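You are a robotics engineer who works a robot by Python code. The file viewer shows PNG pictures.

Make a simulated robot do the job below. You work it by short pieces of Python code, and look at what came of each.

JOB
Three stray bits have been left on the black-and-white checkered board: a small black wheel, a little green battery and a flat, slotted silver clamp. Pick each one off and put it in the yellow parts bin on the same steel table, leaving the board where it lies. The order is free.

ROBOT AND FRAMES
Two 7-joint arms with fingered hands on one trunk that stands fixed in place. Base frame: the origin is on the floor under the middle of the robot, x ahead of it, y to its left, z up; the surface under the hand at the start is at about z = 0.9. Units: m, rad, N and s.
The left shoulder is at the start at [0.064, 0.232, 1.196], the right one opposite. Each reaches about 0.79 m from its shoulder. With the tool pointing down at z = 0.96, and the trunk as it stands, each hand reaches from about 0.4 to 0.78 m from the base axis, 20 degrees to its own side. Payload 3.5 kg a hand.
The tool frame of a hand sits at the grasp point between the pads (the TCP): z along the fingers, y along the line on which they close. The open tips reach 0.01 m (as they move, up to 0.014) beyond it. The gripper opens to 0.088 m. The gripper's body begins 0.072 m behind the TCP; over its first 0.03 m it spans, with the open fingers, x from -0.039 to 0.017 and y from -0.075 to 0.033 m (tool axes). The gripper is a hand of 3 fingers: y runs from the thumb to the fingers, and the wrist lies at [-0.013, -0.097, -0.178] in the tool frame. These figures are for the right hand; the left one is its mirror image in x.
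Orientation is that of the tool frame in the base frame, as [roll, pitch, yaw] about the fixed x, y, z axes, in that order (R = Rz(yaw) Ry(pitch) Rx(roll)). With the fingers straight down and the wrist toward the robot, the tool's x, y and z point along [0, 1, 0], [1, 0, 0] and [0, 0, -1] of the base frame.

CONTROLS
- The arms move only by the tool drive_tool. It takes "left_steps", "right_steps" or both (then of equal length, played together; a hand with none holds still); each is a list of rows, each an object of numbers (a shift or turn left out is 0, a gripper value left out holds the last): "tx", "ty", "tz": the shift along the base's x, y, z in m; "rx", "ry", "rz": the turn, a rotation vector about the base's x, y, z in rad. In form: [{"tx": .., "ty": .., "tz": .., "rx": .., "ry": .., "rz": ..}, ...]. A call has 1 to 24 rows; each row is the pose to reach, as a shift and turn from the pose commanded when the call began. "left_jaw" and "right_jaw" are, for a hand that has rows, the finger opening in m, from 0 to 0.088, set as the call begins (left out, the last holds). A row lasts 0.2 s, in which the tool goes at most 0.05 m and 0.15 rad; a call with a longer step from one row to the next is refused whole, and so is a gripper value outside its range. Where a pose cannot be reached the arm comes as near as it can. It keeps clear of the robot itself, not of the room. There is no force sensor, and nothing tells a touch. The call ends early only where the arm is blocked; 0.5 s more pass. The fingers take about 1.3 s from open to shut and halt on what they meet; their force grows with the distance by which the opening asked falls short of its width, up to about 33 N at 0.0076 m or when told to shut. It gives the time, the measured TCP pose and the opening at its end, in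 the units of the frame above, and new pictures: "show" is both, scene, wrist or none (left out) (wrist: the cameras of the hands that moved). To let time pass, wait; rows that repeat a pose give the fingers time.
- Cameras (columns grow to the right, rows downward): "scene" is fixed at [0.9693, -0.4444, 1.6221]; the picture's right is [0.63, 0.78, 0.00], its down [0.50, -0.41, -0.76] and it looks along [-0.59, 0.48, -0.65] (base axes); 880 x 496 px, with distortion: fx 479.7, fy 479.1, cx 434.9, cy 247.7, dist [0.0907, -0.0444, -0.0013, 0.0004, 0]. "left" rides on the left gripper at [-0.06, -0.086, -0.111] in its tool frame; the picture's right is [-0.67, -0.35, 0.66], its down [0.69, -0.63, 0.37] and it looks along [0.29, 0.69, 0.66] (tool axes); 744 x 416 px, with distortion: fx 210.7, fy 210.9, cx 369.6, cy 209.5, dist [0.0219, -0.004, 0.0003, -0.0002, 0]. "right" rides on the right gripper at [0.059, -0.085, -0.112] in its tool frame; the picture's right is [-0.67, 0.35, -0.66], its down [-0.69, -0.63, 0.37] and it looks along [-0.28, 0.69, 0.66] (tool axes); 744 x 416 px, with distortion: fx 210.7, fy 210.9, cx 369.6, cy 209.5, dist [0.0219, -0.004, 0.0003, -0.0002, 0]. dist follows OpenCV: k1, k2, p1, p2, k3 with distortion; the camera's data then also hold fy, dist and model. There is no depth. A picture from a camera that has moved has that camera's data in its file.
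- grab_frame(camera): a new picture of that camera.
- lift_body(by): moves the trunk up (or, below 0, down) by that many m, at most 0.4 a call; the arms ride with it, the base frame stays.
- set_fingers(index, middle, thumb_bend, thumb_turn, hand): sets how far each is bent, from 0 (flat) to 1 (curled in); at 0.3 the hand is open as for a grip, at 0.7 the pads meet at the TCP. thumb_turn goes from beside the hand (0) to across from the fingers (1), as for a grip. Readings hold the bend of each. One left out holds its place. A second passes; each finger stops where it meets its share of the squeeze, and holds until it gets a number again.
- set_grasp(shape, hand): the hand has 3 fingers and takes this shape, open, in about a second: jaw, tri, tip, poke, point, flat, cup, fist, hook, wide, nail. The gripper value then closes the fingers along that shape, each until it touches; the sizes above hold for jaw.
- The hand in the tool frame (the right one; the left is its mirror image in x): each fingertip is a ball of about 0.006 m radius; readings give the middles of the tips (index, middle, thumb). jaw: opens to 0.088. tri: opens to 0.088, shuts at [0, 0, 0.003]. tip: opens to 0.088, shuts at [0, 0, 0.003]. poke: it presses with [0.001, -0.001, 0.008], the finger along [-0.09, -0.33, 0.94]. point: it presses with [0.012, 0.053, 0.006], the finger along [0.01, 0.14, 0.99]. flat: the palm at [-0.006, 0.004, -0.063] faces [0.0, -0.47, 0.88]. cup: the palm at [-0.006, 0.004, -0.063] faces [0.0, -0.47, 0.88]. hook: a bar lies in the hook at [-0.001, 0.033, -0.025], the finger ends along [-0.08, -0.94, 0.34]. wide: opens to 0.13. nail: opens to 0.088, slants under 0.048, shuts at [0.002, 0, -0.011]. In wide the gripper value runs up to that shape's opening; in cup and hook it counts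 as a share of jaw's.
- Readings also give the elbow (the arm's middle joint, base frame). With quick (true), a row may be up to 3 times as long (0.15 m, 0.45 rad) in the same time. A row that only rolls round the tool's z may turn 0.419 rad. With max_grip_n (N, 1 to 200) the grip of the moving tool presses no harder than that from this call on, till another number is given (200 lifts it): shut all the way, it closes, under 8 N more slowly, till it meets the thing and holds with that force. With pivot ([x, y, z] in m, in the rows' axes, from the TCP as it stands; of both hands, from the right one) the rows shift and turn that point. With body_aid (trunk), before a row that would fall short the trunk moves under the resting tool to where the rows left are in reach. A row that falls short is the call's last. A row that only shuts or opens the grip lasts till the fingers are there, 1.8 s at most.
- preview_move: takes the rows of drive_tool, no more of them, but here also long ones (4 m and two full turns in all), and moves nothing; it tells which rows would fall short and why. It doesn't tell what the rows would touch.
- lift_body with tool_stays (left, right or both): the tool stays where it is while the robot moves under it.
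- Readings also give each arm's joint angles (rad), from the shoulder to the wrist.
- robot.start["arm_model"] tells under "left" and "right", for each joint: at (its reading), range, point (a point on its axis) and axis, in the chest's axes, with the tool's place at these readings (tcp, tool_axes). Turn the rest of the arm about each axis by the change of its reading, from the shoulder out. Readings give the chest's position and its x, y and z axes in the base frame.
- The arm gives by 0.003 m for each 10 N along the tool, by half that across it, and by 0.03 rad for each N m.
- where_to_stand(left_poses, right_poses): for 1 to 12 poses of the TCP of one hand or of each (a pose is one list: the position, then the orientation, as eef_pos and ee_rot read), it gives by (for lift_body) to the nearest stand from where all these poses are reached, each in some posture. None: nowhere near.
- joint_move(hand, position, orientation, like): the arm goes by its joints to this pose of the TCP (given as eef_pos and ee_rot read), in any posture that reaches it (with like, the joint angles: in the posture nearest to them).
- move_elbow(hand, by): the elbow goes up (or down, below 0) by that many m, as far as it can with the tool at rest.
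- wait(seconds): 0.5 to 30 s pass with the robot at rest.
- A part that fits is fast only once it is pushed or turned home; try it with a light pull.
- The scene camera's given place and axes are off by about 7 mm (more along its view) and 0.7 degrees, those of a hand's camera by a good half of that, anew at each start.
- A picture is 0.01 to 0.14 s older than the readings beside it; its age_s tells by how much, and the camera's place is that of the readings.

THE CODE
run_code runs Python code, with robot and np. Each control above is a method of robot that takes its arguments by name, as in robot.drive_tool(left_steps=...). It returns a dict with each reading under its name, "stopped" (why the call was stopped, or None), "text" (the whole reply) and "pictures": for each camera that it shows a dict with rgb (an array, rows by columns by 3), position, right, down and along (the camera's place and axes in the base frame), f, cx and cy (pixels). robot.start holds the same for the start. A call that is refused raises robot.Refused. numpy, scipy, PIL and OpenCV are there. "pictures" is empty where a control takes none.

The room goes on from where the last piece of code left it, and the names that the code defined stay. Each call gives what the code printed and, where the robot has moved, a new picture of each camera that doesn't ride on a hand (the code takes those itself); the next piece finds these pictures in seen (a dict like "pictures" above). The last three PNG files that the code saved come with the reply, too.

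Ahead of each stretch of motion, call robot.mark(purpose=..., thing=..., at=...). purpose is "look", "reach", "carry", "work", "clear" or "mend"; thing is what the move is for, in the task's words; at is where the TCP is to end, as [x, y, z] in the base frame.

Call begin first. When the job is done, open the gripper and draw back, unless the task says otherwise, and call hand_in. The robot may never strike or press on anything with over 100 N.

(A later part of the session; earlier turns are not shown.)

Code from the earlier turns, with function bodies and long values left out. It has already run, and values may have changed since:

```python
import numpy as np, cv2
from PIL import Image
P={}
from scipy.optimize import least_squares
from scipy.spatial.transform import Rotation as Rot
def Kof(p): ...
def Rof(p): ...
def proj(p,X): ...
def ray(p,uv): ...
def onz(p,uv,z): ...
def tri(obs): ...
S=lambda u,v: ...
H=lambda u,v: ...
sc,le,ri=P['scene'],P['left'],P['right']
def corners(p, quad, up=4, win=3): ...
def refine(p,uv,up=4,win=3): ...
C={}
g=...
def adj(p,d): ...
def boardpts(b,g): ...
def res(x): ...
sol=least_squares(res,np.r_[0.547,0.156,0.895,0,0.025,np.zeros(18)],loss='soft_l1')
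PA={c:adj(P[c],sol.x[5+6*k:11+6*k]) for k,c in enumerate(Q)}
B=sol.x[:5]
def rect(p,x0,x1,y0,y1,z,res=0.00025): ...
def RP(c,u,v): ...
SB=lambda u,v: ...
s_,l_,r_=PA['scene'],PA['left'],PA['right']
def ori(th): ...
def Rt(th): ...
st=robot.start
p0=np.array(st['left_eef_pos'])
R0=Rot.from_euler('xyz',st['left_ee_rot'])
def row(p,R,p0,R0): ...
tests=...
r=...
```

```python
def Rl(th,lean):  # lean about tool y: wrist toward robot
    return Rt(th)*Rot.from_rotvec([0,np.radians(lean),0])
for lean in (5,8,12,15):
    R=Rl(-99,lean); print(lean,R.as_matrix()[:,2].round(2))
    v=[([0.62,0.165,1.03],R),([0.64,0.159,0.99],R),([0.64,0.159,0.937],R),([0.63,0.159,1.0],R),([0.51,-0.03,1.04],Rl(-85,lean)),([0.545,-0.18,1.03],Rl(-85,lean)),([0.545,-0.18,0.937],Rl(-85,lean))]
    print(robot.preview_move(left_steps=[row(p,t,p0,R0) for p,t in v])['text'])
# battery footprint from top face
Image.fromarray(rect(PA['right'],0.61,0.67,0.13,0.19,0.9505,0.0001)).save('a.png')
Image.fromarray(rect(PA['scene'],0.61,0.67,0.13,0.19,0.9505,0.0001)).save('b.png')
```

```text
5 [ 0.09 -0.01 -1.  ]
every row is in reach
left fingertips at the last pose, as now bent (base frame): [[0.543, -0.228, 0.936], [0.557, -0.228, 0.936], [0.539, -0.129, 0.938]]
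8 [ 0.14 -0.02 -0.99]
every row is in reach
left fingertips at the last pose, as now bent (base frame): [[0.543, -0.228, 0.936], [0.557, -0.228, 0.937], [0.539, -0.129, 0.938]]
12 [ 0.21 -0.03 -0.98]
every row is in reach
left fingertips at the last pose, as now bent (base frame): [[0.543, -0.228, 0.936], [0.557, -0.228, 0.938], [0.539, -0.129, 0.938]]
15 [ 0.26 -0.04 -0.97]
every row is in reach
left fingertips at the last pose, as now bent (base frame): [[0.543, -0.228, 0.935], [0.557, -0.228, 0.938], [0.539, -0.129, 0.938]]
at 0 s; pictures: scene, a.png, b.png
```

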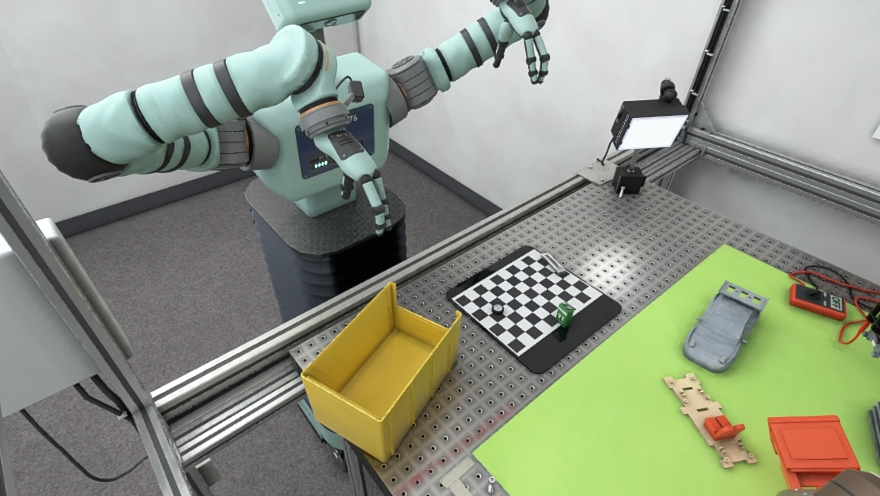

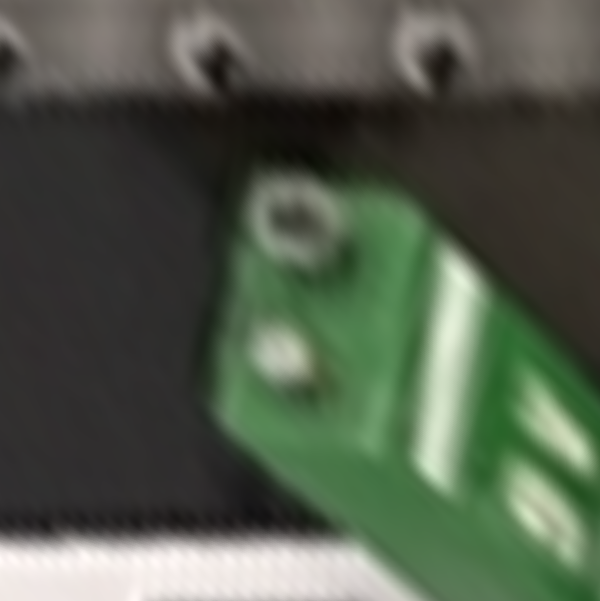

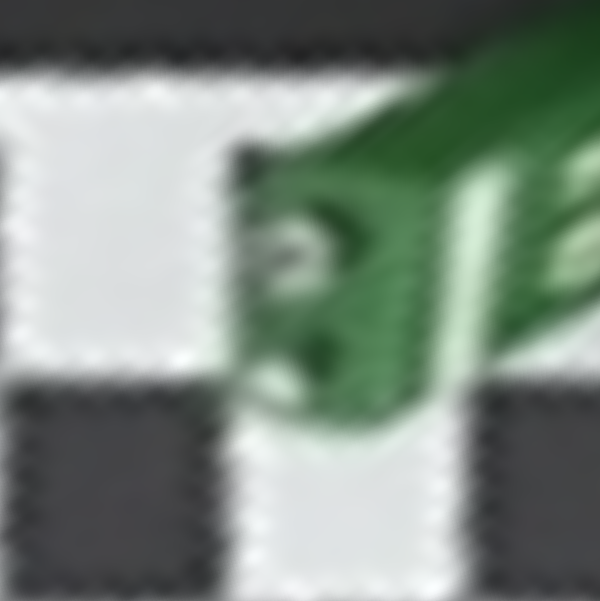

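```python
from scipy.interpolate import PchipInterpolator
cmd={'p':p0.copy(),'R':R0}
LOG=[]
def plan(wps,vmax=0.042,wmax=0.13,v0=0.5,v1=0.3):
    pts=[cmd['p']]+[np.array(w[0],float) for w in wps]
    rvs=[np.zeros(3)]+[(w[1]*cmd['R'].inv()).as_rotvec() for w in wps]
    Y=np.c_[np.array(pts),np.array(rvs)]
    cost=lambda D:np.maximum(np.linalg.norm(D[:,:3],axis=1)/vmax,np.linalg.norm(D[:,3:],axis=1)/wmax)
    t=np.r_[0,np.cumsum(cost(np.diff(Y,axis=0))+1e-9)]
    f=PchipInterpolator(t,Y,axis=0); D=f(np.linspace(0,t[-1],600))
    s=np.r_[0,np.cumsum(cost(np.diff(D,axis=0)))]
    for n in range(1,40):
        w=np.array([min(1,v0+0.35*i,v1+0.3*(n-1-i)) for i in range(n)])
        if w.sum()>=s[-1]: break
    ss=np.cumsum(w)/w.sum()*s[-1]
    Z=np.array([np.interp(ss,s,D[:,k]) for k in range(6)]).T
    return [dict(zip(['tx','ty','tz','rx','ry','rz'],map(float,np.r_[z[:3]-cmd['p'],z[3:]]))) for z in Z]
def send(rows,show='wrist',**kw):
    r=robot.drive_tool(left_steps=rows,show=show,**kw)
    l=rows[-1]
    cmd['p']=cmd['p']+np.array([l.get(k,0) for k in ('tx','ty','tz')]); cmd['R']=Rot.from_rotvec([l.get(k,0) for k in ('rx','ry','rz')])*cmd['R']
    Rm=Rot.from_euler('xyz',r['left_ee_rot'])
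    print('stopped',r['stopped'],'t',r['t'],'pos',r['left_eef_pos'],'err',(np.array(r['left_eef_pos'])-cmd['p']).round(4),'rot err',(Rm*cmd['R'].inv()).as_rotvec().round(3),'open',r['left_opening'],'tips',r['left_fingertips'],'elbow',r['left_elbow'])
    LOG.append(r); return r
def go(wps,show='wrist',pk={},**kw): return send(plan(wps,**pk),show,**kw)
def save(p,n,k=2): Image.fromarray(p['rgb']).resize((p['rgb'].shape[1]*k,p['rgb'].shape[0]*k),Image.BICUBIC).save(n)
Rb=Rl(-99,8)
pre=np.array([0.6395,0.1585,0.936])-Rb.as_matrix()[:,2]*0.055
wps=[([0.585,0.172,1.10],Rl(-80,7)),(pre,Rb)]
rows=plan(wps); print(len(rows),robot.preview_move(left_steps=rows)['text'])
robot.mark(purpose='reach',thing='little green battery',at=[0.6395,0.1585,0.936])
r=send(rows,left_jaw=0.045)
print(r['text'])
save(r['pictures']['left'],'a.png')
```

```text
16 every row is in reach
left fingertips at the last pose, as now bent (base frame): [[0.618, 0.113, 0.989], [0.632, 0.11, 0.99], [0.638, 0.21, 0.991]]
stopped None t 4.3 pos [0.6305, 0.161, 0.992] err [-0.0014  0.0013  0.0015] rot err [ 0.001 -0.002  0.   ] open 0.0444 tips [[-0.005, 0.0278, 0.0028], [0.0088, 0.029, 0.0029], [0.0001, -0.0285, 0.0015]] elbow [0.352, 0.3071, 1.1176]
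t: 4.3
left_eef_pos: [0.6305, 0.161, 0.992]
left_ee_rot: [-3.14, -0.141, -0.157]
left_opening: 0.0444
left_shape: jaw
left_bend: [0.5, 0.5, 0.5, 1.0]
left_fingertips: [[-0.005, 0.0278, 0.0028], [0.0088, 0.029, 0.0029], [0.0001, -0.0285, 0.0015]]
left_joint angles: [1.314, 0.545, -0.463, 0.775, 2.115, -1.953, -0.792]
left_elbow: [0.352, 0.3071, 1.1176]
right_eef_pos: [0.4761, -0.1671, 1.2327]
right_ee_rot: [-3.137, 0.0, 1.571]
right_opening: 0.0879
right_shape: jaw
right_bend: [0.3, 0.3, 0.3, 0.97]
right_fingertips: [[0.0048, 0.0488, 0.0019], [-0.0086, 0.05, 0.0019], [0.0004, -0.0502, 0.001]]
right_joint angles: [1.995, 1.258, -1.182, 1.923, -2.203, 1.887, -2.615]
right_elbow: [0.2546, -0.4263, 1.3291]
left joints allow a turn about the tool's z of: [0.175, -3.491]
trunk travel left (down, up): [-0.25, 0.205]
chest position: [0.0085, -0.0001, 1.1726]
chest axes: [[0.9933, 0.0, -0.1156], [0.0, 1.0, 0.0002], [0.1156, -0.0002, 0.9933]]
at 4 s; pictures: scene, a.png
```

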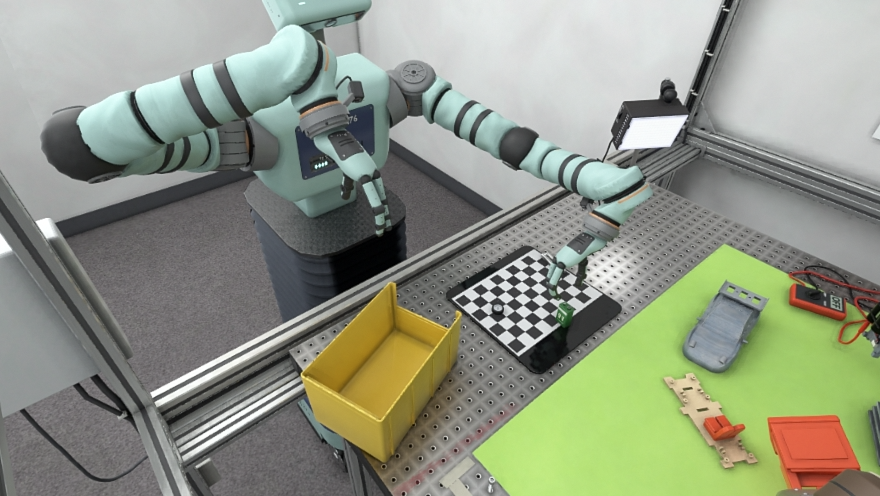

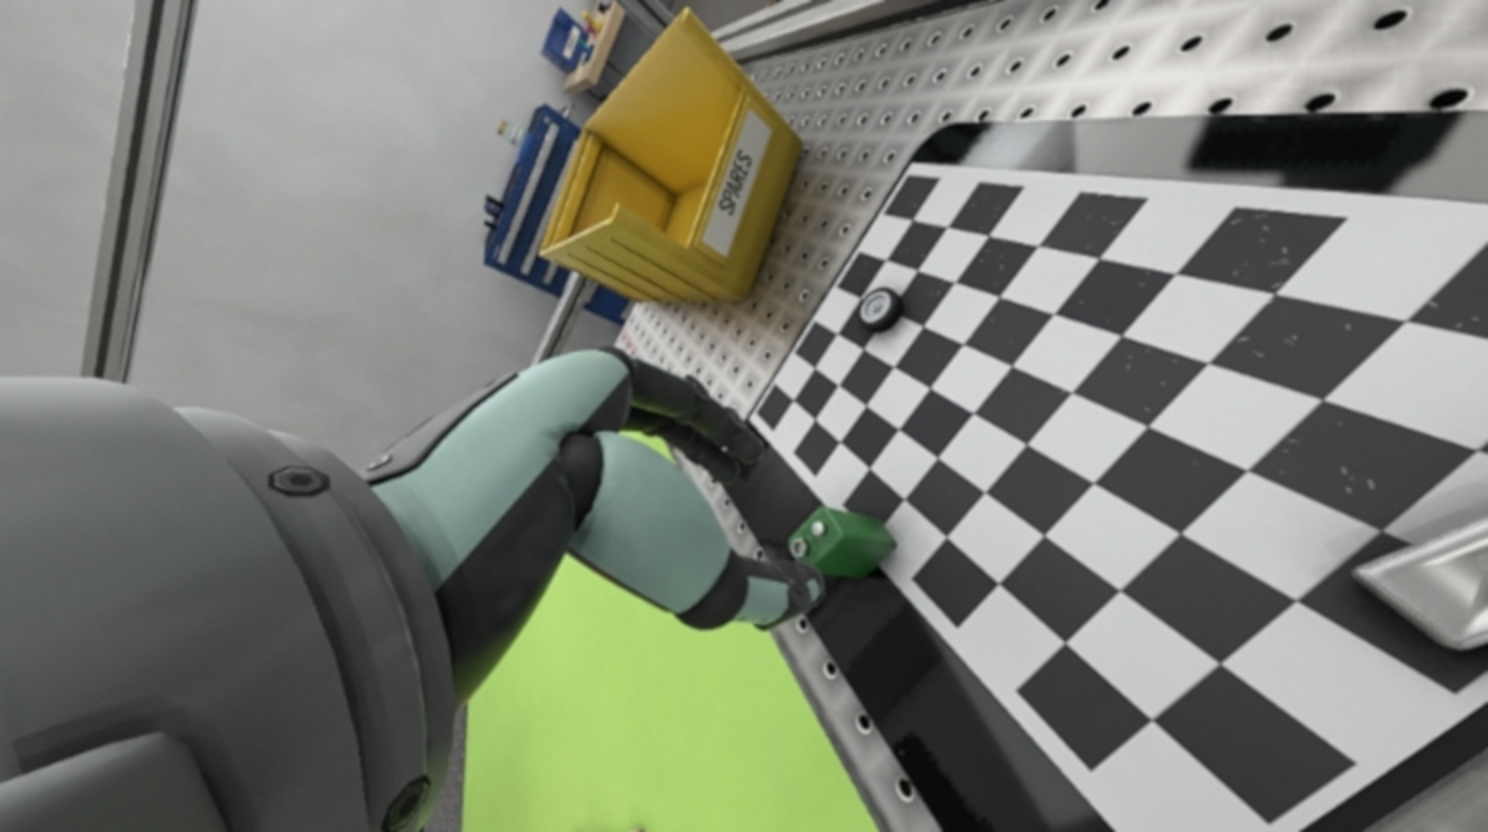

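```python
def adjc(p,d):
    R=Rof(p); return adj(p,np.r_[R.T@d[:3],R.T@d[3:]])
names=['scene','left','right']
V=[(c,P[c],C[c]) for c in names]
X=np.r_[B,np.concatenate([np.r_[Rof(P[c])@sol.x[5+6*k:8+6*k],Rof(P[c])@sol.x[8+6*k:11+6*k]] for k,c in enumerate(names)]),np.zeros(18)]
def cam(c,p): k=names.index(c); return adjc(p,X[5+6*k:11+6*k])
def view(i):
    c,p,_=V[i]; k=names.index(c); return adjc(p,X[5+6*k:11+6*k]+X[23+6*i:29+6*i])
def addview(c,p,win=5,it=2):
    global X
    uv=proj(cam(c,p),boardpts(X[:5],g))
    Xc=(boardpts(X[:5],g)-p['position'])@Rof(p).T
    uv[(Xc[:,2]<0.02)|(np.hypot(Xc[:,0],Xc[:,1])>2.2*Xc[:,2])]=-100
    u2=refine(p,uv,4,win); ok=~np.isnan(u2[:,0])
    def und(u): return cv2.undistortPoints(u.reshape(-1,1,2),Kof(p),np.array(p['dist'],float)).reshape(-1,2)*p['f']
    Hm,inl=cv2.findHomography(g[ok],und(u2[ok]),cv2.RANSAC,0.7)
    u2[np.where(ok)[0][inl.ravel()==0]]=np.nan
    print('corners',ok.sum(),inl.sum(),'pred err',np.nanmean(u2-uv,0))
    V.append((c,p,u2)); X=np.r_[X,np.zeros(6)]
EXTRA=[]
def ba():
    global X
    def res(x):
        Xb=boardpts(x[:5],g); r=[]
        for k,c in enumerate(names):
            s=(0.005,0.008) if c=='scene' else (0.003,0.005); d=x[5+6*k:11+6*k]; r+= [d[:3]/s[0],d[3:]/s[1]]
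        for i,(c,p,uv) in enumerate(V):
            k=names.index(c); e=x[23+6*i:29+6*i]; ok=~np.isnan(uv[:,0])
            r.append(((proj(adjc(p,x[5+6*k:11+6*k]+e),Xb[ok])-uv[ok])/0.25).ravel())
            r+=[e[:3]/0.0004,e[3:]/0.0015]
        r.append([(x[4]-0.025)/0.0002])
        for f in EXTRA: r.append(f(x))
        return np.concatenate(r)
    s=least_squares(res,X,loss='soft_l1',x_scale=0.001); X=s.x
    cov=np.linalg.inv(s.jac.T@s.jac)
    print('board',X[:5].round(5),'sd',np.sqrt(np.diag(cov))[:5].round(5),'rms',np.sqrt(np.mean(s.fun**2)).round(2)); print(X[5:].reshape(-1,6).round(4))
pl=r['pictures']['left']
addview('left',pl,6); ba()
def fromB(pt):  # first-estimate coords -> current
    d=(np.array(pt)-B[:3])*X[4]/B[4]; return X[:3]+Rot.from_rotvec([0,0,X[3]-B[3]]).apply(d)
print('batt',fromB([0.6398,0.1592,0.953]), tri([(view(3),H(808,537)),(view(2),RP('right',460.5,165.5)[1]),(view(0),RP('scene',428.5,345)[1])]))
def tipsw(r,side='left'): return np.array(r[side+'_eef_pos'])+Rot.from_euler('xyz',r[side+'_ee_rot']).apply(np.array(r[side+'_fingertips']))
def over(p,pts,name,box=None,k=5,rad=0.006):
    im=cv2.resize(p['rgb'],None,fx=k,fy=k,interpolation=cv2.INTER_CUBIC).copy()
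    for q in pts:
        v=q-p['position'];v/=np.linalg.norm(v);a=np.cross(v,[0,0,1.]);a/=np.linalg.norm(a);b=np.cross(v,a)
        t=np.linspace(0,2*np.pi,40);uv=(proj(p,q+rad*(np.outer(np.cos(t),a)+np.outer(np.sin(t),b)))+.5)*k-.5
        cv2.polylines(im,[uv.round().astype(np.int32)],True,(255,0,0),1)
    c=proj(p,np.mean(pts,0))[0].astype(int); w=box or 80
    Image.fromarray(im[max(0,c[1]-w)*k:(c[1]+w)*k,max(0,c[0]-w)*k:(c[0]+w)*k]).save(name)
over(view(3),tipsw(r),'a.png',70,7)
over(cam('scene',seen['scene']),tipsw(r),'b.png',40,12)
pr=robot.grab_frame(camera='right')['pictures']['right']
over(cam('right',pr),tipsw(r),'c.png',50,10)
```

```text
corners 52 48 pred err [0.6568478  3.23335636]
board [5.4943e-01 1.5784e-01 9.0387e-01 9.0000e-05 2.4970e-02] sd [9.60e-04 8.70e-04 2.85e-03 3.78e-03 7.00e-05] rms 0.38
[[ 0.0011 -0.0032 -0.0061  0.0058  0.0091 -0.0001]
 [-0.0027 -0.0028  0.0014  0.0018  0.003  -0.0046]
 [-0.0016  0.0031  0.0017  0.0076  0.0004  0.002 ]
 [ 0.     -0.     -0.      0.0002  0.0002 -0.    ]
 [-0.      0.      0.      0.0006 -0.      0.0007]
 [-0.      0.      0.      0.0004  0.      0.0002]
 [-0.     -0.     -0.     -0.0005  0.0003 -0.0012]]
batt [0.64182109 0.15914358 0.95150957] (array([0.64146399, 0.15914915, 0.95143485]), [array([-0.3,  0.4]), array([-0.1,  0.1]), array([-0.1, -0.1])])
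at 4 s; pictures: a.png, b.png, c.png
```

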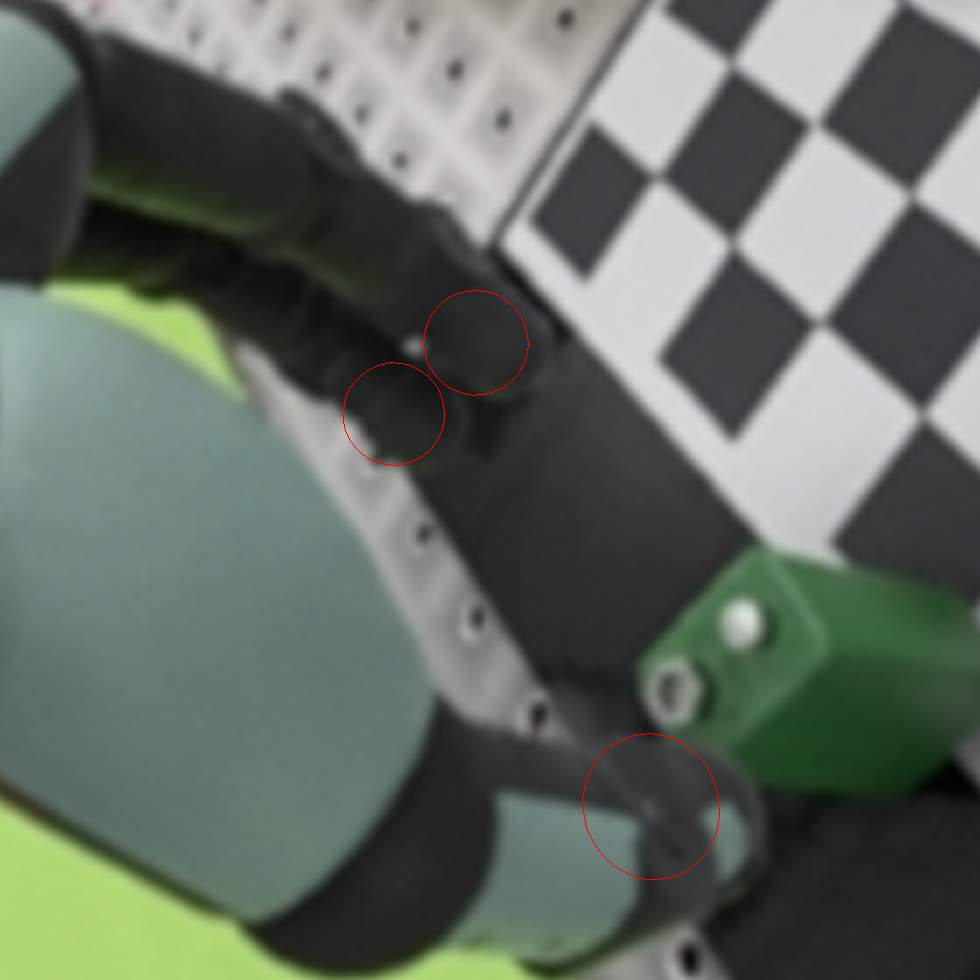

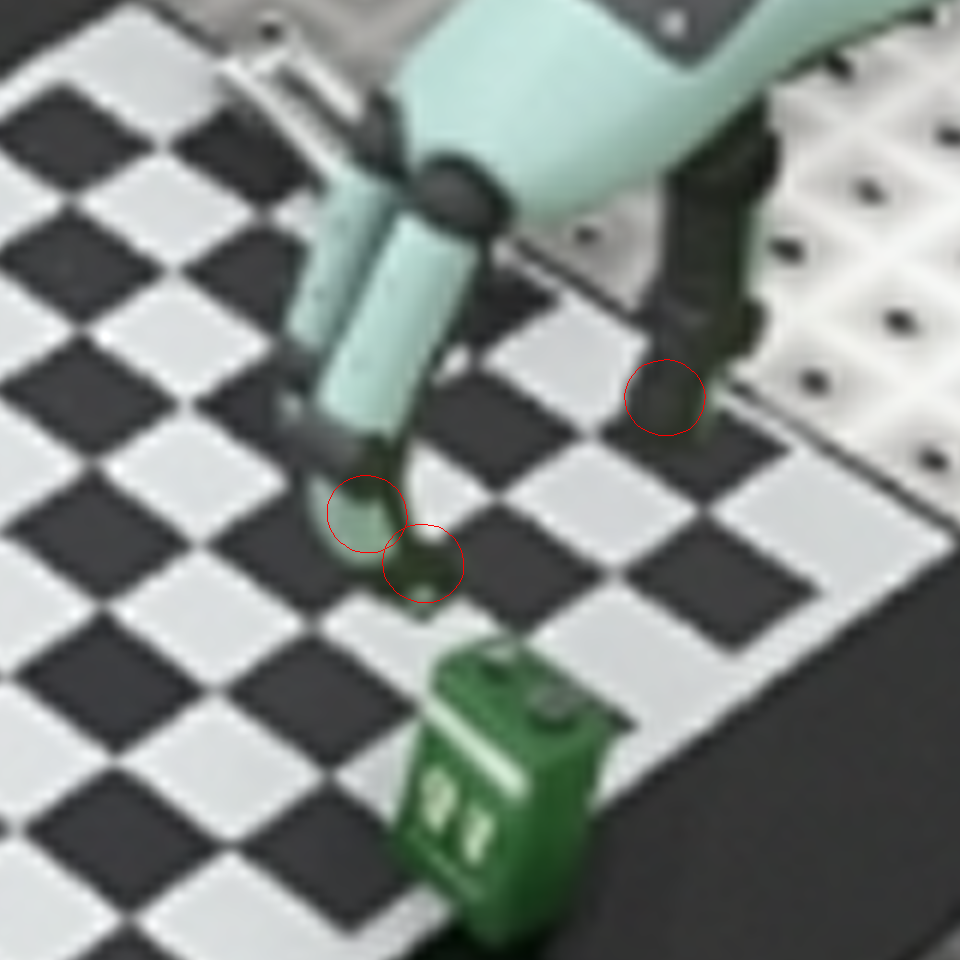

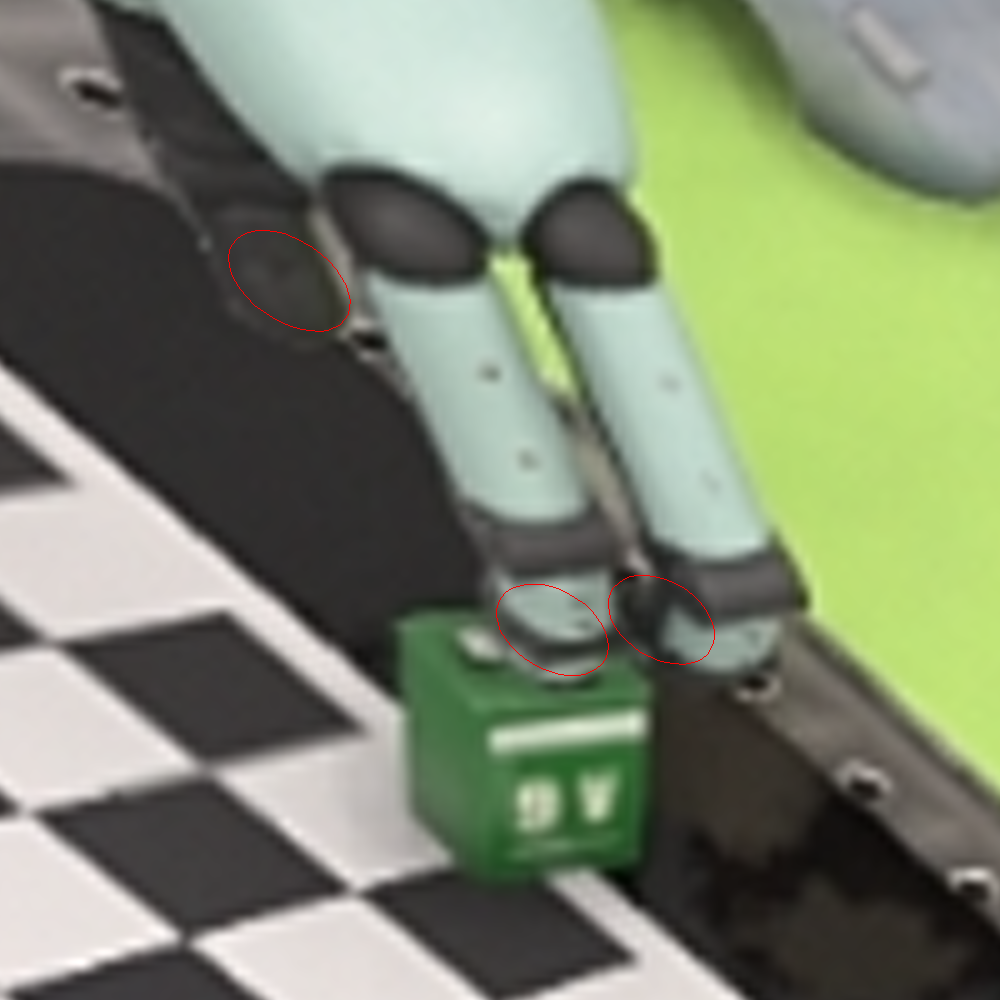

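```python
r=go([([0.641,0.1582,0.934],Rb)],show='none',pk=dict(vmax=0.03)) if False else None
rows=plan([([0.641,0.1582,0.934],Rb)],vmax=0.03)
r=robot.drive_tool(left_steps=rows)
cmd['p']=np.array([0.641,0.1582,0.934]); print(r['stopped'],r['left_eef_pos'])
r=send([dict(tx=0.)],left_jaw=0.0,max_grip_n=12)
save(r['pictures']['left'],'a.png')
pr=robot.grab_frame(camera='right')['pictures']['right']
over(cam('right',pr),tipsw(r),'c.png',50,10)
```

```text
None [0.6393, 0.1594, 0.9369]
stopped None t 7.7 pos [0.6394, 0.1596, 0.9369] err [-0.0016  0.0014  0.0029] rot err [0.002 0.    0.   ] open 0.0125 tips [[-0.005, 0.0106, 0.0033], [0.0088, 0.0104, 0.0034], [-0.0001, -0.0153, 0.002]] elbow [0.3538, 0.2881, 1.1087]
at 8 s; pictures: scene, a.png, c.png
```

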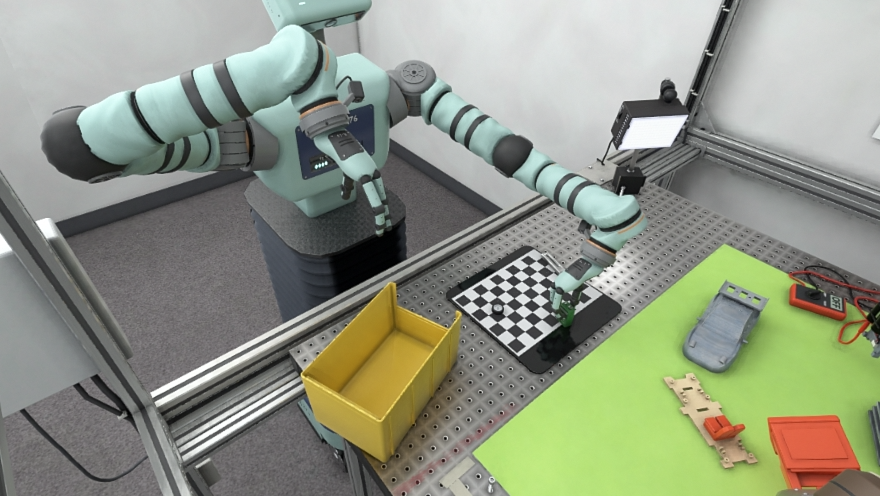

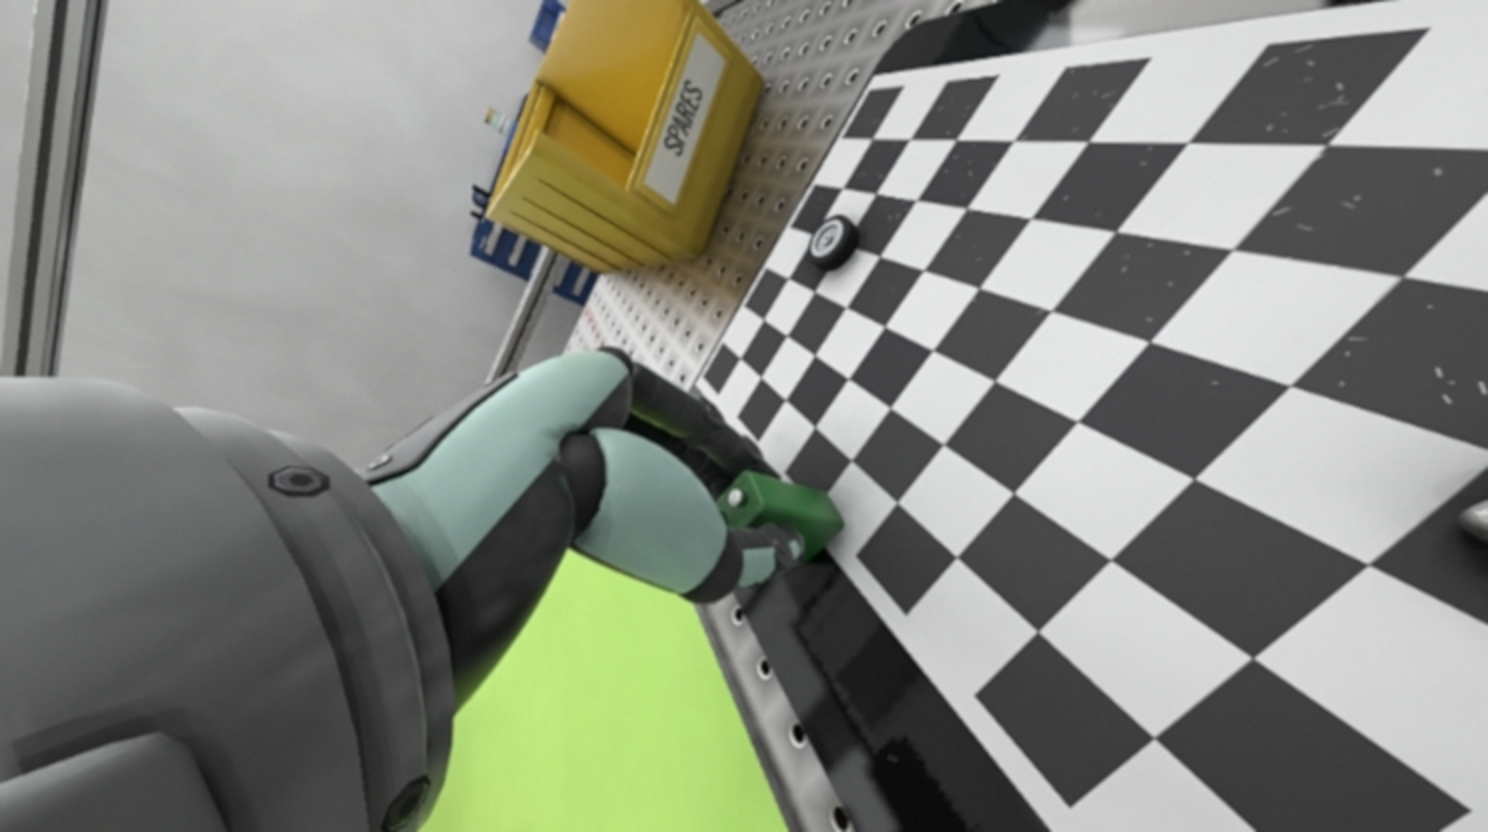

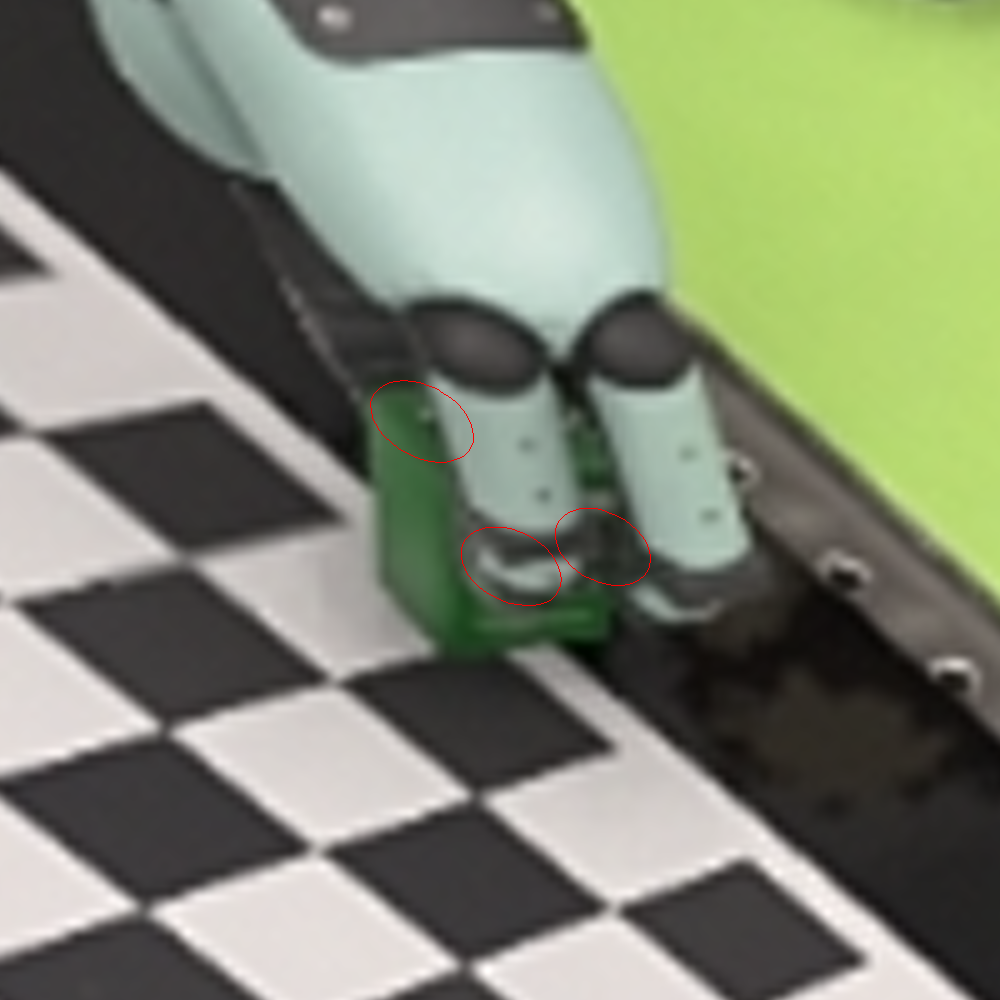

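```python
pl=r['pictures']['left']; addview('left',pl,6); ba()
def boxedges(c,yaw,sz,z0):
    R=Rot.from_rotvec([0,0,np.radians(yaw)]); 
    v=np.array([[sx*sz[0]/2,sy*sz[1]/2,z] for z in (0,sz[2]) for sx,sy in ((-1,-1),(1,-1),(1,1),(-1,1))])
    v=R.apply(v)+[c[0],c[1],z0]
    return [(v[i],v[j]) for i,j in [(0,1),(1,2),(2,3),(3,0),(4,5),(5,6),(6,7),(7,4),(0,4),(1,5),(2,6),(3,7)]]
def overl(p,edges,w=50,k=8):
    im=cv2.resize(p['rgb'],None,fx=k,fy=k,interpolation=cv2.INTER_CUBIC).copy()
    for a,b in edges:
        uv=(proj(p,np.linspace(a,b,8))+.5)*k-.5; cv2.polylines(im,[uv.round().astype(np.int32)],False,(255,0,0),1)
    c=proj(p,np.mean(np.array(edges).reshape(-1,3),0))[0].astype(int)
    return im[max(0,c[1]-w)*k:(c[1]+w)*k,max(0,c[0]-w)*k:(c[0]+w)*k]
bc=fromB([0.6396,0.1592,0.953]); print(bc)
E=boxedges(bc,-9,(0.026,0.017,0.045),X[2])
Image.fromarray(np.hstack([overl(view(3),E),overl(view(4),E)])).save('a.png')
Image.fromarray(np.hstack([overl(view(0),E,25,16),overl(cam('scene',seen['scene']),E,25,16)])).save('b.png')
```

```text
corners 50 49 pred err [-0.97527899 -1.89257486]
board [5.4909e-01 1.5734e-01 9.0391e-01 2.3000e-04 2.4970e-02] sd [9.80e-04 8.30e-04 2.82e-03 3.87e-03 6.00e-05] rms 0.43
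[[ 0.0007 -0.0032 -0.0061  0.0058  0.009  -0.0001]
 [-0.003  -0.0024  0.0014  0.0024  0.0047 -0.0059]
 [-0.0014  0.0036  0.0016  0.0077  0.0004  0.0019]
 [ 0.     -0.     -0.      0.0002  0.0002 -0.    ]
 [-0.     -0.      0.      0.0007 -0.0002  0.001 ]
 [-0.      0.      0.      0.0004  0.      0.0002]
 [ 0.0001 -0.0008  0.0003 -0.0004 -0.0005 -0.001 ]
 [-0.0001  0.0006 -0.0003 -0.      0.0014 -0.0004]]
[0.64127379 0.15865715 0.95154584]
at 8 s; pictures: a.png, b.png
```

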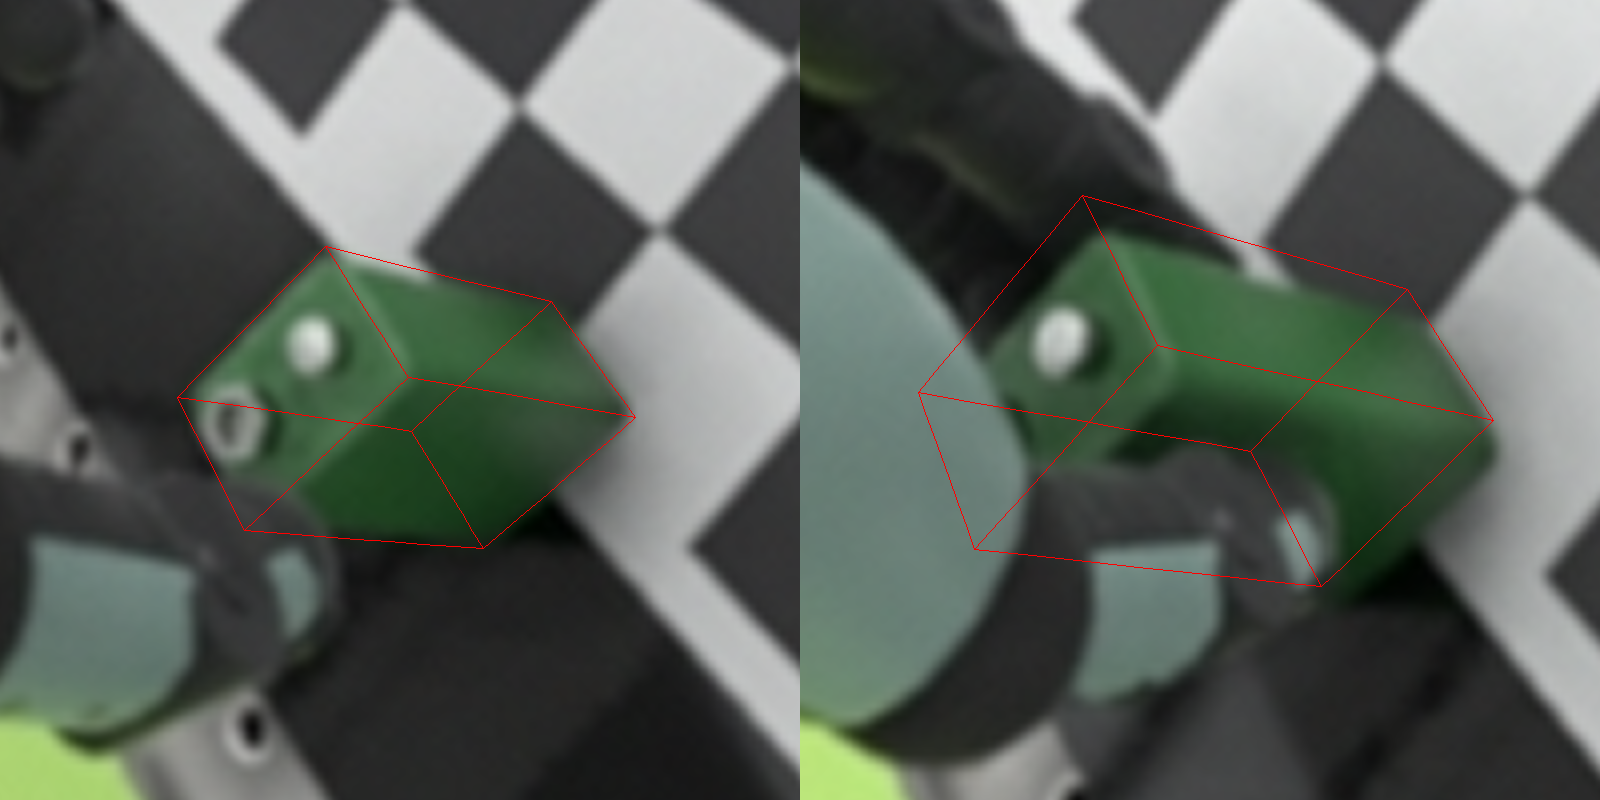

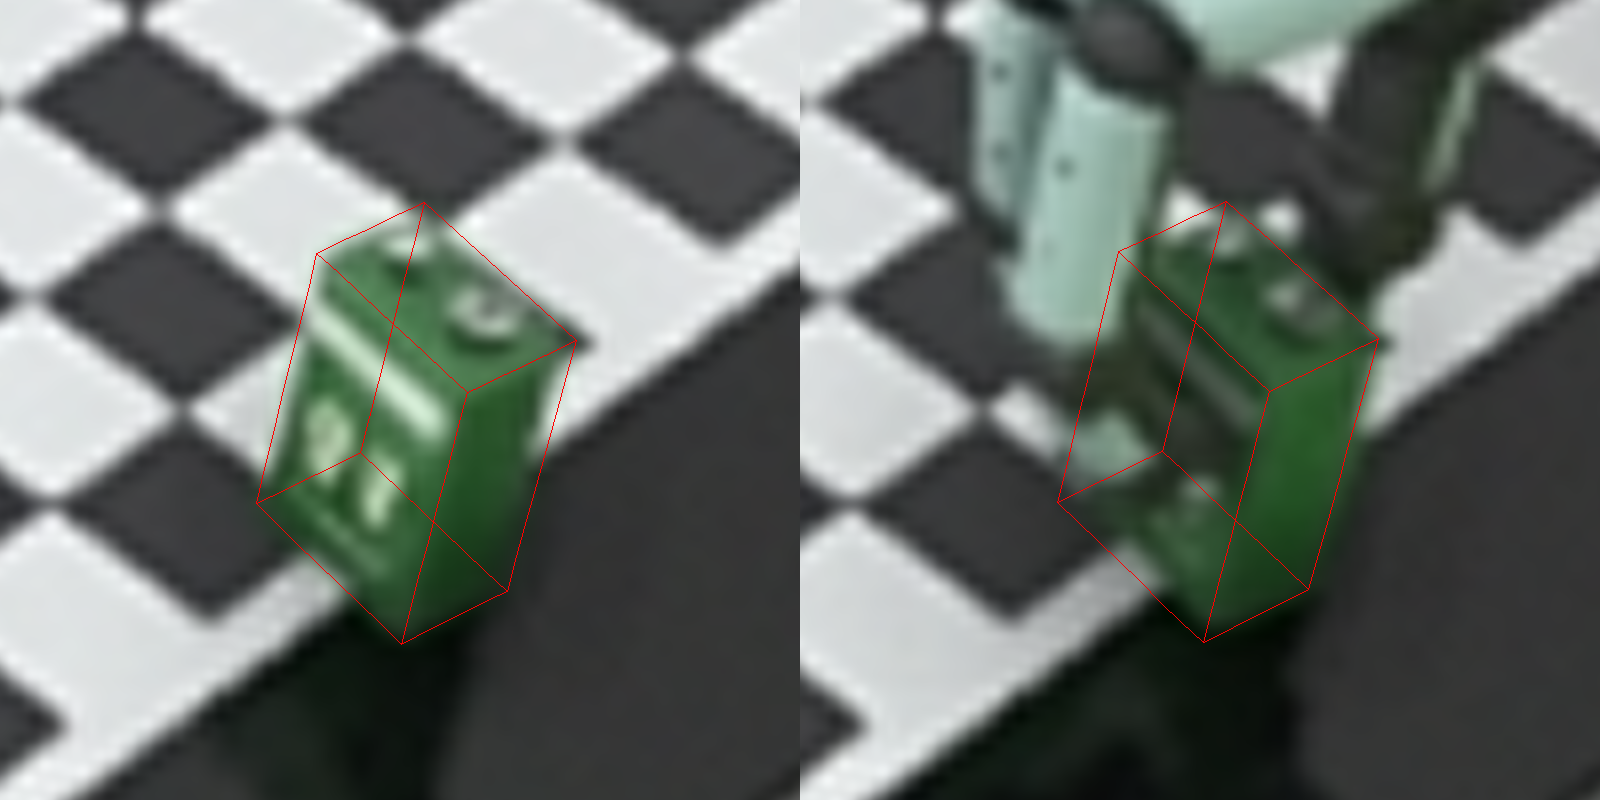

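```python
s_,l_,r_=view(0),view(1),view(2)
fp=tri([(s_,SB(848,212)),(r_,H(510,379)),(view(3),H(616,207))]); npst=tri([(s_,SB(508,64)),(r_,H(397,573)),(view(3),H(687,10))]); bf=tri([(s_,SB(455,755)),(r_,H(735,483)),(view(3),H(542,254))]); bn=tri([(s_,SB(60,522)),(view(3),H(587,127))])
for a in (fp,npst,bf,bn): print(a)
print('low',tri([(s_,SB(535,178)),(view(3),H(744,89))]), 'floor', tri([(s_,SB(245,610)),(view(3),H(672,194))]),tri([(l_,H(1230,108)),(r_,H(668,513))]))
F0=(fp[0]+npst[0])/2; Bk=(bf[0]+bn[0])/2; ub=Bk-F0; ub[2]=0; Lb=np.linalg.norm(ub); ub/=Lb; nb=np.array([-ub[1],ub[0],0])
print(F0,ub,nb,Lb,np.linalg.norm(fp[0]-npst[0]),np.linalg.norm(bf[0]-bn[0]))
def BP(s,n,z): q=F0+ub*s+nb*n; q[2]=z; return q
HW=0.068
walls=[((-0.004,Lb),(HW-0.002,HW+0.006),1.024),((-0.004,Lb),(-HW-0.006,-HW+0.002),1.024),((-0.006,0.008),(-HW,HW),0.97),((Lb-0.01,Lb+0.004),(-HW,HW),1.024),((-0.006,0.006),(HW-0.01,HW),1.024),((-0.006,0.006),(-HW,-HW+0.01),1.024)]
ax=np.array([0,0.602,0.799]); e2=np.array([0,0.799,-0.602])
ring=[np.array([0.013,-0.0637,-0.134])+ax*a+rr*(np.cos(t)*np.array([1,0,0])+np.sin(t)*e2) for a,rr in ((0,0.036),(0.02,0.036),(0.032,0.03)) for t in np.linspace(0,2*np.pi,16,endpoint=False)]
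model={'cam':([[-0.06,-0.086,-0.111],[-0.066,-0.1,-0.125]],0.014),'flange':(ring,0.002),'wrist':([[0.013,-0.097,-0.178]],0.06),
'body':([[x,y,-0.072] for x in(-0.017,0.039) for y in (-0.075,-0.04,0,0.033)],0.0),'fing':([[x,y,z] for x in(-0.02,0.024) for y in (-0.045,0.05) for z in (-0.05,-0.02)],0.0)}
def clear(rows,extra={}):
    out={}; prev=np.zeros(6); M={**model,**extra}
    rt=np.array([[0.526,-0.167,1.23],[0.426,-0.167,1.23],[0.391,-0.107,1.345]]); mw=9
    for l in rows:
        cur=np.array([l[k] for k in ('tx','ty','tz','rx','ry','rz')])
        for a in (.25,.5,.75,1):
            z=prev+(cur-prev)*a; p=cmd['p']+z[:3]; R=Rot.from_rotvec(z[3:])*cmd['R']
            mw=min(mw,np.linalg.norm(rt-(p+R.apply([0.013,-0.097,-0.178])),axis=1).min())
            for k,(pts,rad) in M.items():
                W=p+R.apply(np.array(pts,float)); s=(W-F0)@ub; n=(W-F0)@nb
                for (s0,s1),(n0,n1),h in walls:
                    d=np.sqrt(np.maximum(0,np.maximum(s0-s,s-s1))**2+np.maximum(0,np.maximum(n0-n,n-n1))**2+np.maximum(0,W[:,2]-h)**2).min()-rad
                    out[k]=min(out.get(k,9),round(float(d),3))
        prev=cur
    out['wrist-to-right tips']=round(mw,3); return out
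batt={'item':([[x,y,0.034] for x in(-0.018,0.012) for y in(-0.012,0.008)],0)}
Rp=Rl(-90,8)
wps=[([0.637,0.155,0.975],Rb),([0.555,0.03,1.03],Rl(-93,8)),(BP(0.01,0.012,1.028),Rp),(BP(0.11,0.015,0.975),Rp),(BP(0.15,0.015,0.938),Rp)]
rows=plan(wps); print(len(rows),clear(rows,batt),robot.preview_move(left_steps=rows)['text'])
```

```text
(array([ 0.57162289, -0.05952913,  1.02343064]), [array([-0.7, -0.3]), array([-1.7,  0.7]), array([-1.7,  1.9])])
(array([ 0.43844701, -0.1057674 ,  1.02117051]), [array([-0.6, -0.2]), array([ 1.4, -1.6]), array([ 0.9, -0.4])])
(array([ 0.65244163, -0.27408412,  1.021252  ]), [array([-0.1,  0.6]), array([-1. ,  0.6]), array([-1.2,  0. ])])
(array([ 0.51400201, -0.32078878,  1.01992459]), [array([-0. , -0.1]), array([0. , 0.1])])
low (array([ 0.44854491, -0.10249674,  0.96653914]), [array([0. , 0.1]), array([-0. , -0.1])]) floor (array([ 0.51920845, -0.27108518,  0.92676309]), [array([1.4, 2. ]), array([-0.1, -2. ])]) (array([ 0.64204907, -0.26981221,  0.90969445]), [array([-0.4, -0.1]), array([-0.2,  0.3])])
[ 0.50503495 -0.08264826  1.02230057] [ 0.34206019 -0.93967804  0.        ] [0.93967804 0.34206019 0.        ] 0.22857635928360576 0.1409925561856606 0.14611165415875071
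14 {'cam': 0.029, 'flange': 0.015, 'wrist': 0.037, 'body': 0.0, 'fing': 0.014, 'item': 0.015, 'wrist-to-right tips': np.float64(0.115)} left hand would fall short: row 13, 14 (row 13: the arm would meet the robot's body; short by 0.014 m and 0.0 rad; no clear posture reaches the last pose from here; it does with the tool turned by [0.0, -0.524, 0.0] rad about the base axes; with body_aid the robot looks for a place from which the rows are in reach)
left fingertips at the last pose, as now bent (base frame): [[0.564, -0.228, 0.935], [0.578, -0.229, 0.938], [0.569, -0.203, 0.938]]
at 8 s; pictures: scene
```

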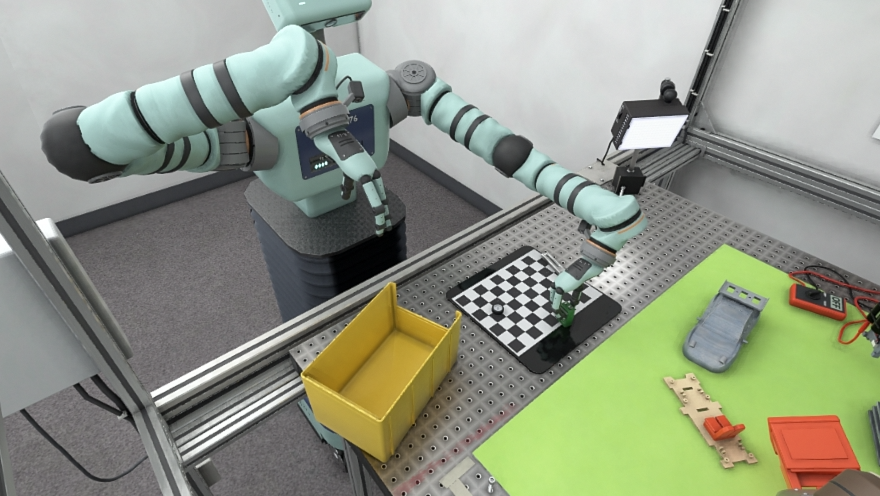

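```python
for th,s,n in [(-80,0.15,0.005),(-80,0.14,0.005),(-75,0.15,0.012),(-80,0.13,0.005),(-75,0.14,0.012),(-85,0.14,0.0)]:
    Rp=Rl(th,8)
    wps=[([0.637,0.155,0.975],Rb),([0.55,0.03,1.03],Rl(-88,8)),(BP(0.012,n,1.03),Rp),(BP(s-0.035,n,0.972),Rp),(BP(s,n,0.938),Rp)]
    rows=plan(wps); print(th,s,n,len(rows),clear(rows,batt),robot.preview_move(left_steps=rows)['text'].split('\n')[0][:130])
```

```text
-80 0.15 0.005 14 {'cam': 0.006, 'flange': 0.031, 'wrist': 0.048, 'body': 0.02, 'fing': 0.016, 'item': 0.019, 'wrist-to-right tips': np.float64(0.107)} every row is in reach
-80 0.14 0.005 14 {'cam': 0.006, 'flange': 0.031, 'wrist': 0.048, 'body': 0.02, 'fing': 0.026, 'item': 0.019, 'wrist-to-right tips': np.float64(0.114)} every row is in reach
-75 0.15 0.012 14 {'cam': 0.005, 'flange': 0.029, 'wrist': 0.049, 'body': 0.019, 'fing': 0.017, 'item': 0.014, 'wrist-to-right tips': np.float64(0.107)} every row is in reach
-80 0.13 0.005 14 {'cam': 0.006, 'flange': 0.031, 'wrist': 0.047, 'body': 0.02, 'fing': 0.029, 'item': 0.018, 'wrist-to-right tips': np.float64(0.12)} every row is in reach
-75 0.14 0.012 14 {'cam': 0.005, 'flange': 0.029, 'wrist': 0.049, 'body': 0.019, 'fing': 0.027, 'item': 0.015, 'wrist-to-right tips': np.float64(0.114)} every row is in reach
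-85 0.14 0.0 14 {'cam': 0.008, 'flange': 0.03, 'wrist': 0.046, 'body': 0.019, 'fing': 0.025, 'item': 0.019, 'wrist-to-right tips': np.float64(0.114)} every row is in reach
at 8 s; pictures: scene
```

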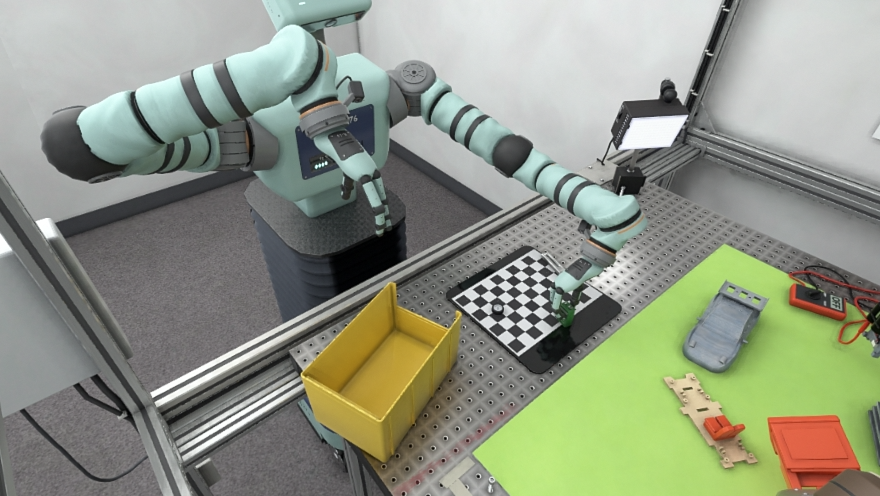

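```python
th,s,n=-83,0.145,0.011
Rp=Rl(th,8)
wps=[([0.637,0.155,0.975],Rb),([0.548,0.03,1.03],Rl(-88,8)),(BP(0.012,0.003,1.03),Rp),(BP(s-0.03,n,0.972),Rp),(BP(s,n,0.938),Rp)]
rows=plan(wps,vmax=0.038,v0=0.35,v1=0.2); c=clear(rows,batt); t=robot.preview_move(left_steps=rows)['text']; print(len(rows),c,t)
if t.startswith('every') and min(c.values())>=0.009:
    robot.mark(purpose='carry',thing='little green battery',at=[float(v) for v in BP(s,n,0.938)])
    r=send(rows)
    save(r['pictures']['left'],'a.png')
    pr=robot.grab_frame(camera='right')['pictures']['right']; save(pr,'b.png')
```

```text
16 {'cam': 0.014, 'flange': 0.023, 'wrist': 0.042, 'body': 0.01, 'fing': 0.02, 'item': 0.02, 'wrist-to-right tips': np.float64(0.11)} left hand would fall short: row 16 (row 16: the arm is stretched; short by 0.006 m and 0.0 rad; the last pose is in reach with the trunk moved by -0.05 m; with body_aid the robot looks for a place from which the rows are in reach)
left fingertips at the last pose, as now bent (base frame): [[0.56, -0.225, 0.935], [0.574, -0.224, 0.938], [0.562, -0.199, 0.938]]
at 8 s; pictures: scene
```

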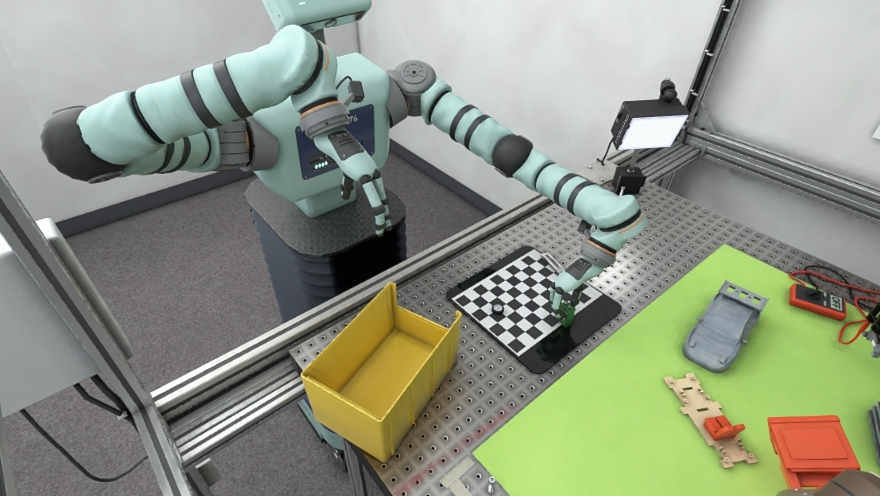

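```python
th,s,n=-82,0.13,0.011
Rp=Rl(th,8)
wps=[([0.637,0.155,0.975],Rb),([0.548,0.03,1.03],Rl(-88,8)),(BP(0.012,0.003,1.03),Rp),(BP(s-0.025,n,0.975),Rp),(BP(s,n,0.938),Rp)]
rows=plan(wps,vmax=0.038,v0=0.35,v1=0.2); c=clear(rows,batt); t=robot.preview_move(left_steps=rows)['text']; print(len(rows),c,t)
if t.startswith('every') and min(c.values())>=0.009:
    robot.mark(purpose='carry',thing='little green battery',at=[float(v) for v in BP(s,n,0.938)])
    r=send(rows)
    save(r['pictures']['left'],'a.png')
    pr=robot.grab_frame(camera='right')['pictures']['right']; save(pr,'b.png')
```

```text
16 {'cam': 0.013, 'flange': 0.024, 'wrist': 0.043, 'body': 0.011, 'fing': 0.025, 'item': 0.02, 'wrist-to-right tips': np.float64(0.114)} every row is in reach
left fingertips at the last pose, as now bent (base frame): [[0.555, -0.211, 0.935], [0.569, -0.21, 0.938], [0.556, -0.185, 0.938]]
stopped None t 11.9 pos [0.5587, -0.2015, 0.9405] err [-0.0011 -0.0005  0.0025] rot err [0.003 0.001 0.001] open 0.0002 tips [[-0.0022, -0.0006, 0.002], [0.0099, 0.0022, 0.0032], [0.0029, 0.0015, -0.0004]] elbow [0.3312, 0.1047, 1.1222]
at 12 s; pictures: scene, a.png, b.png
```

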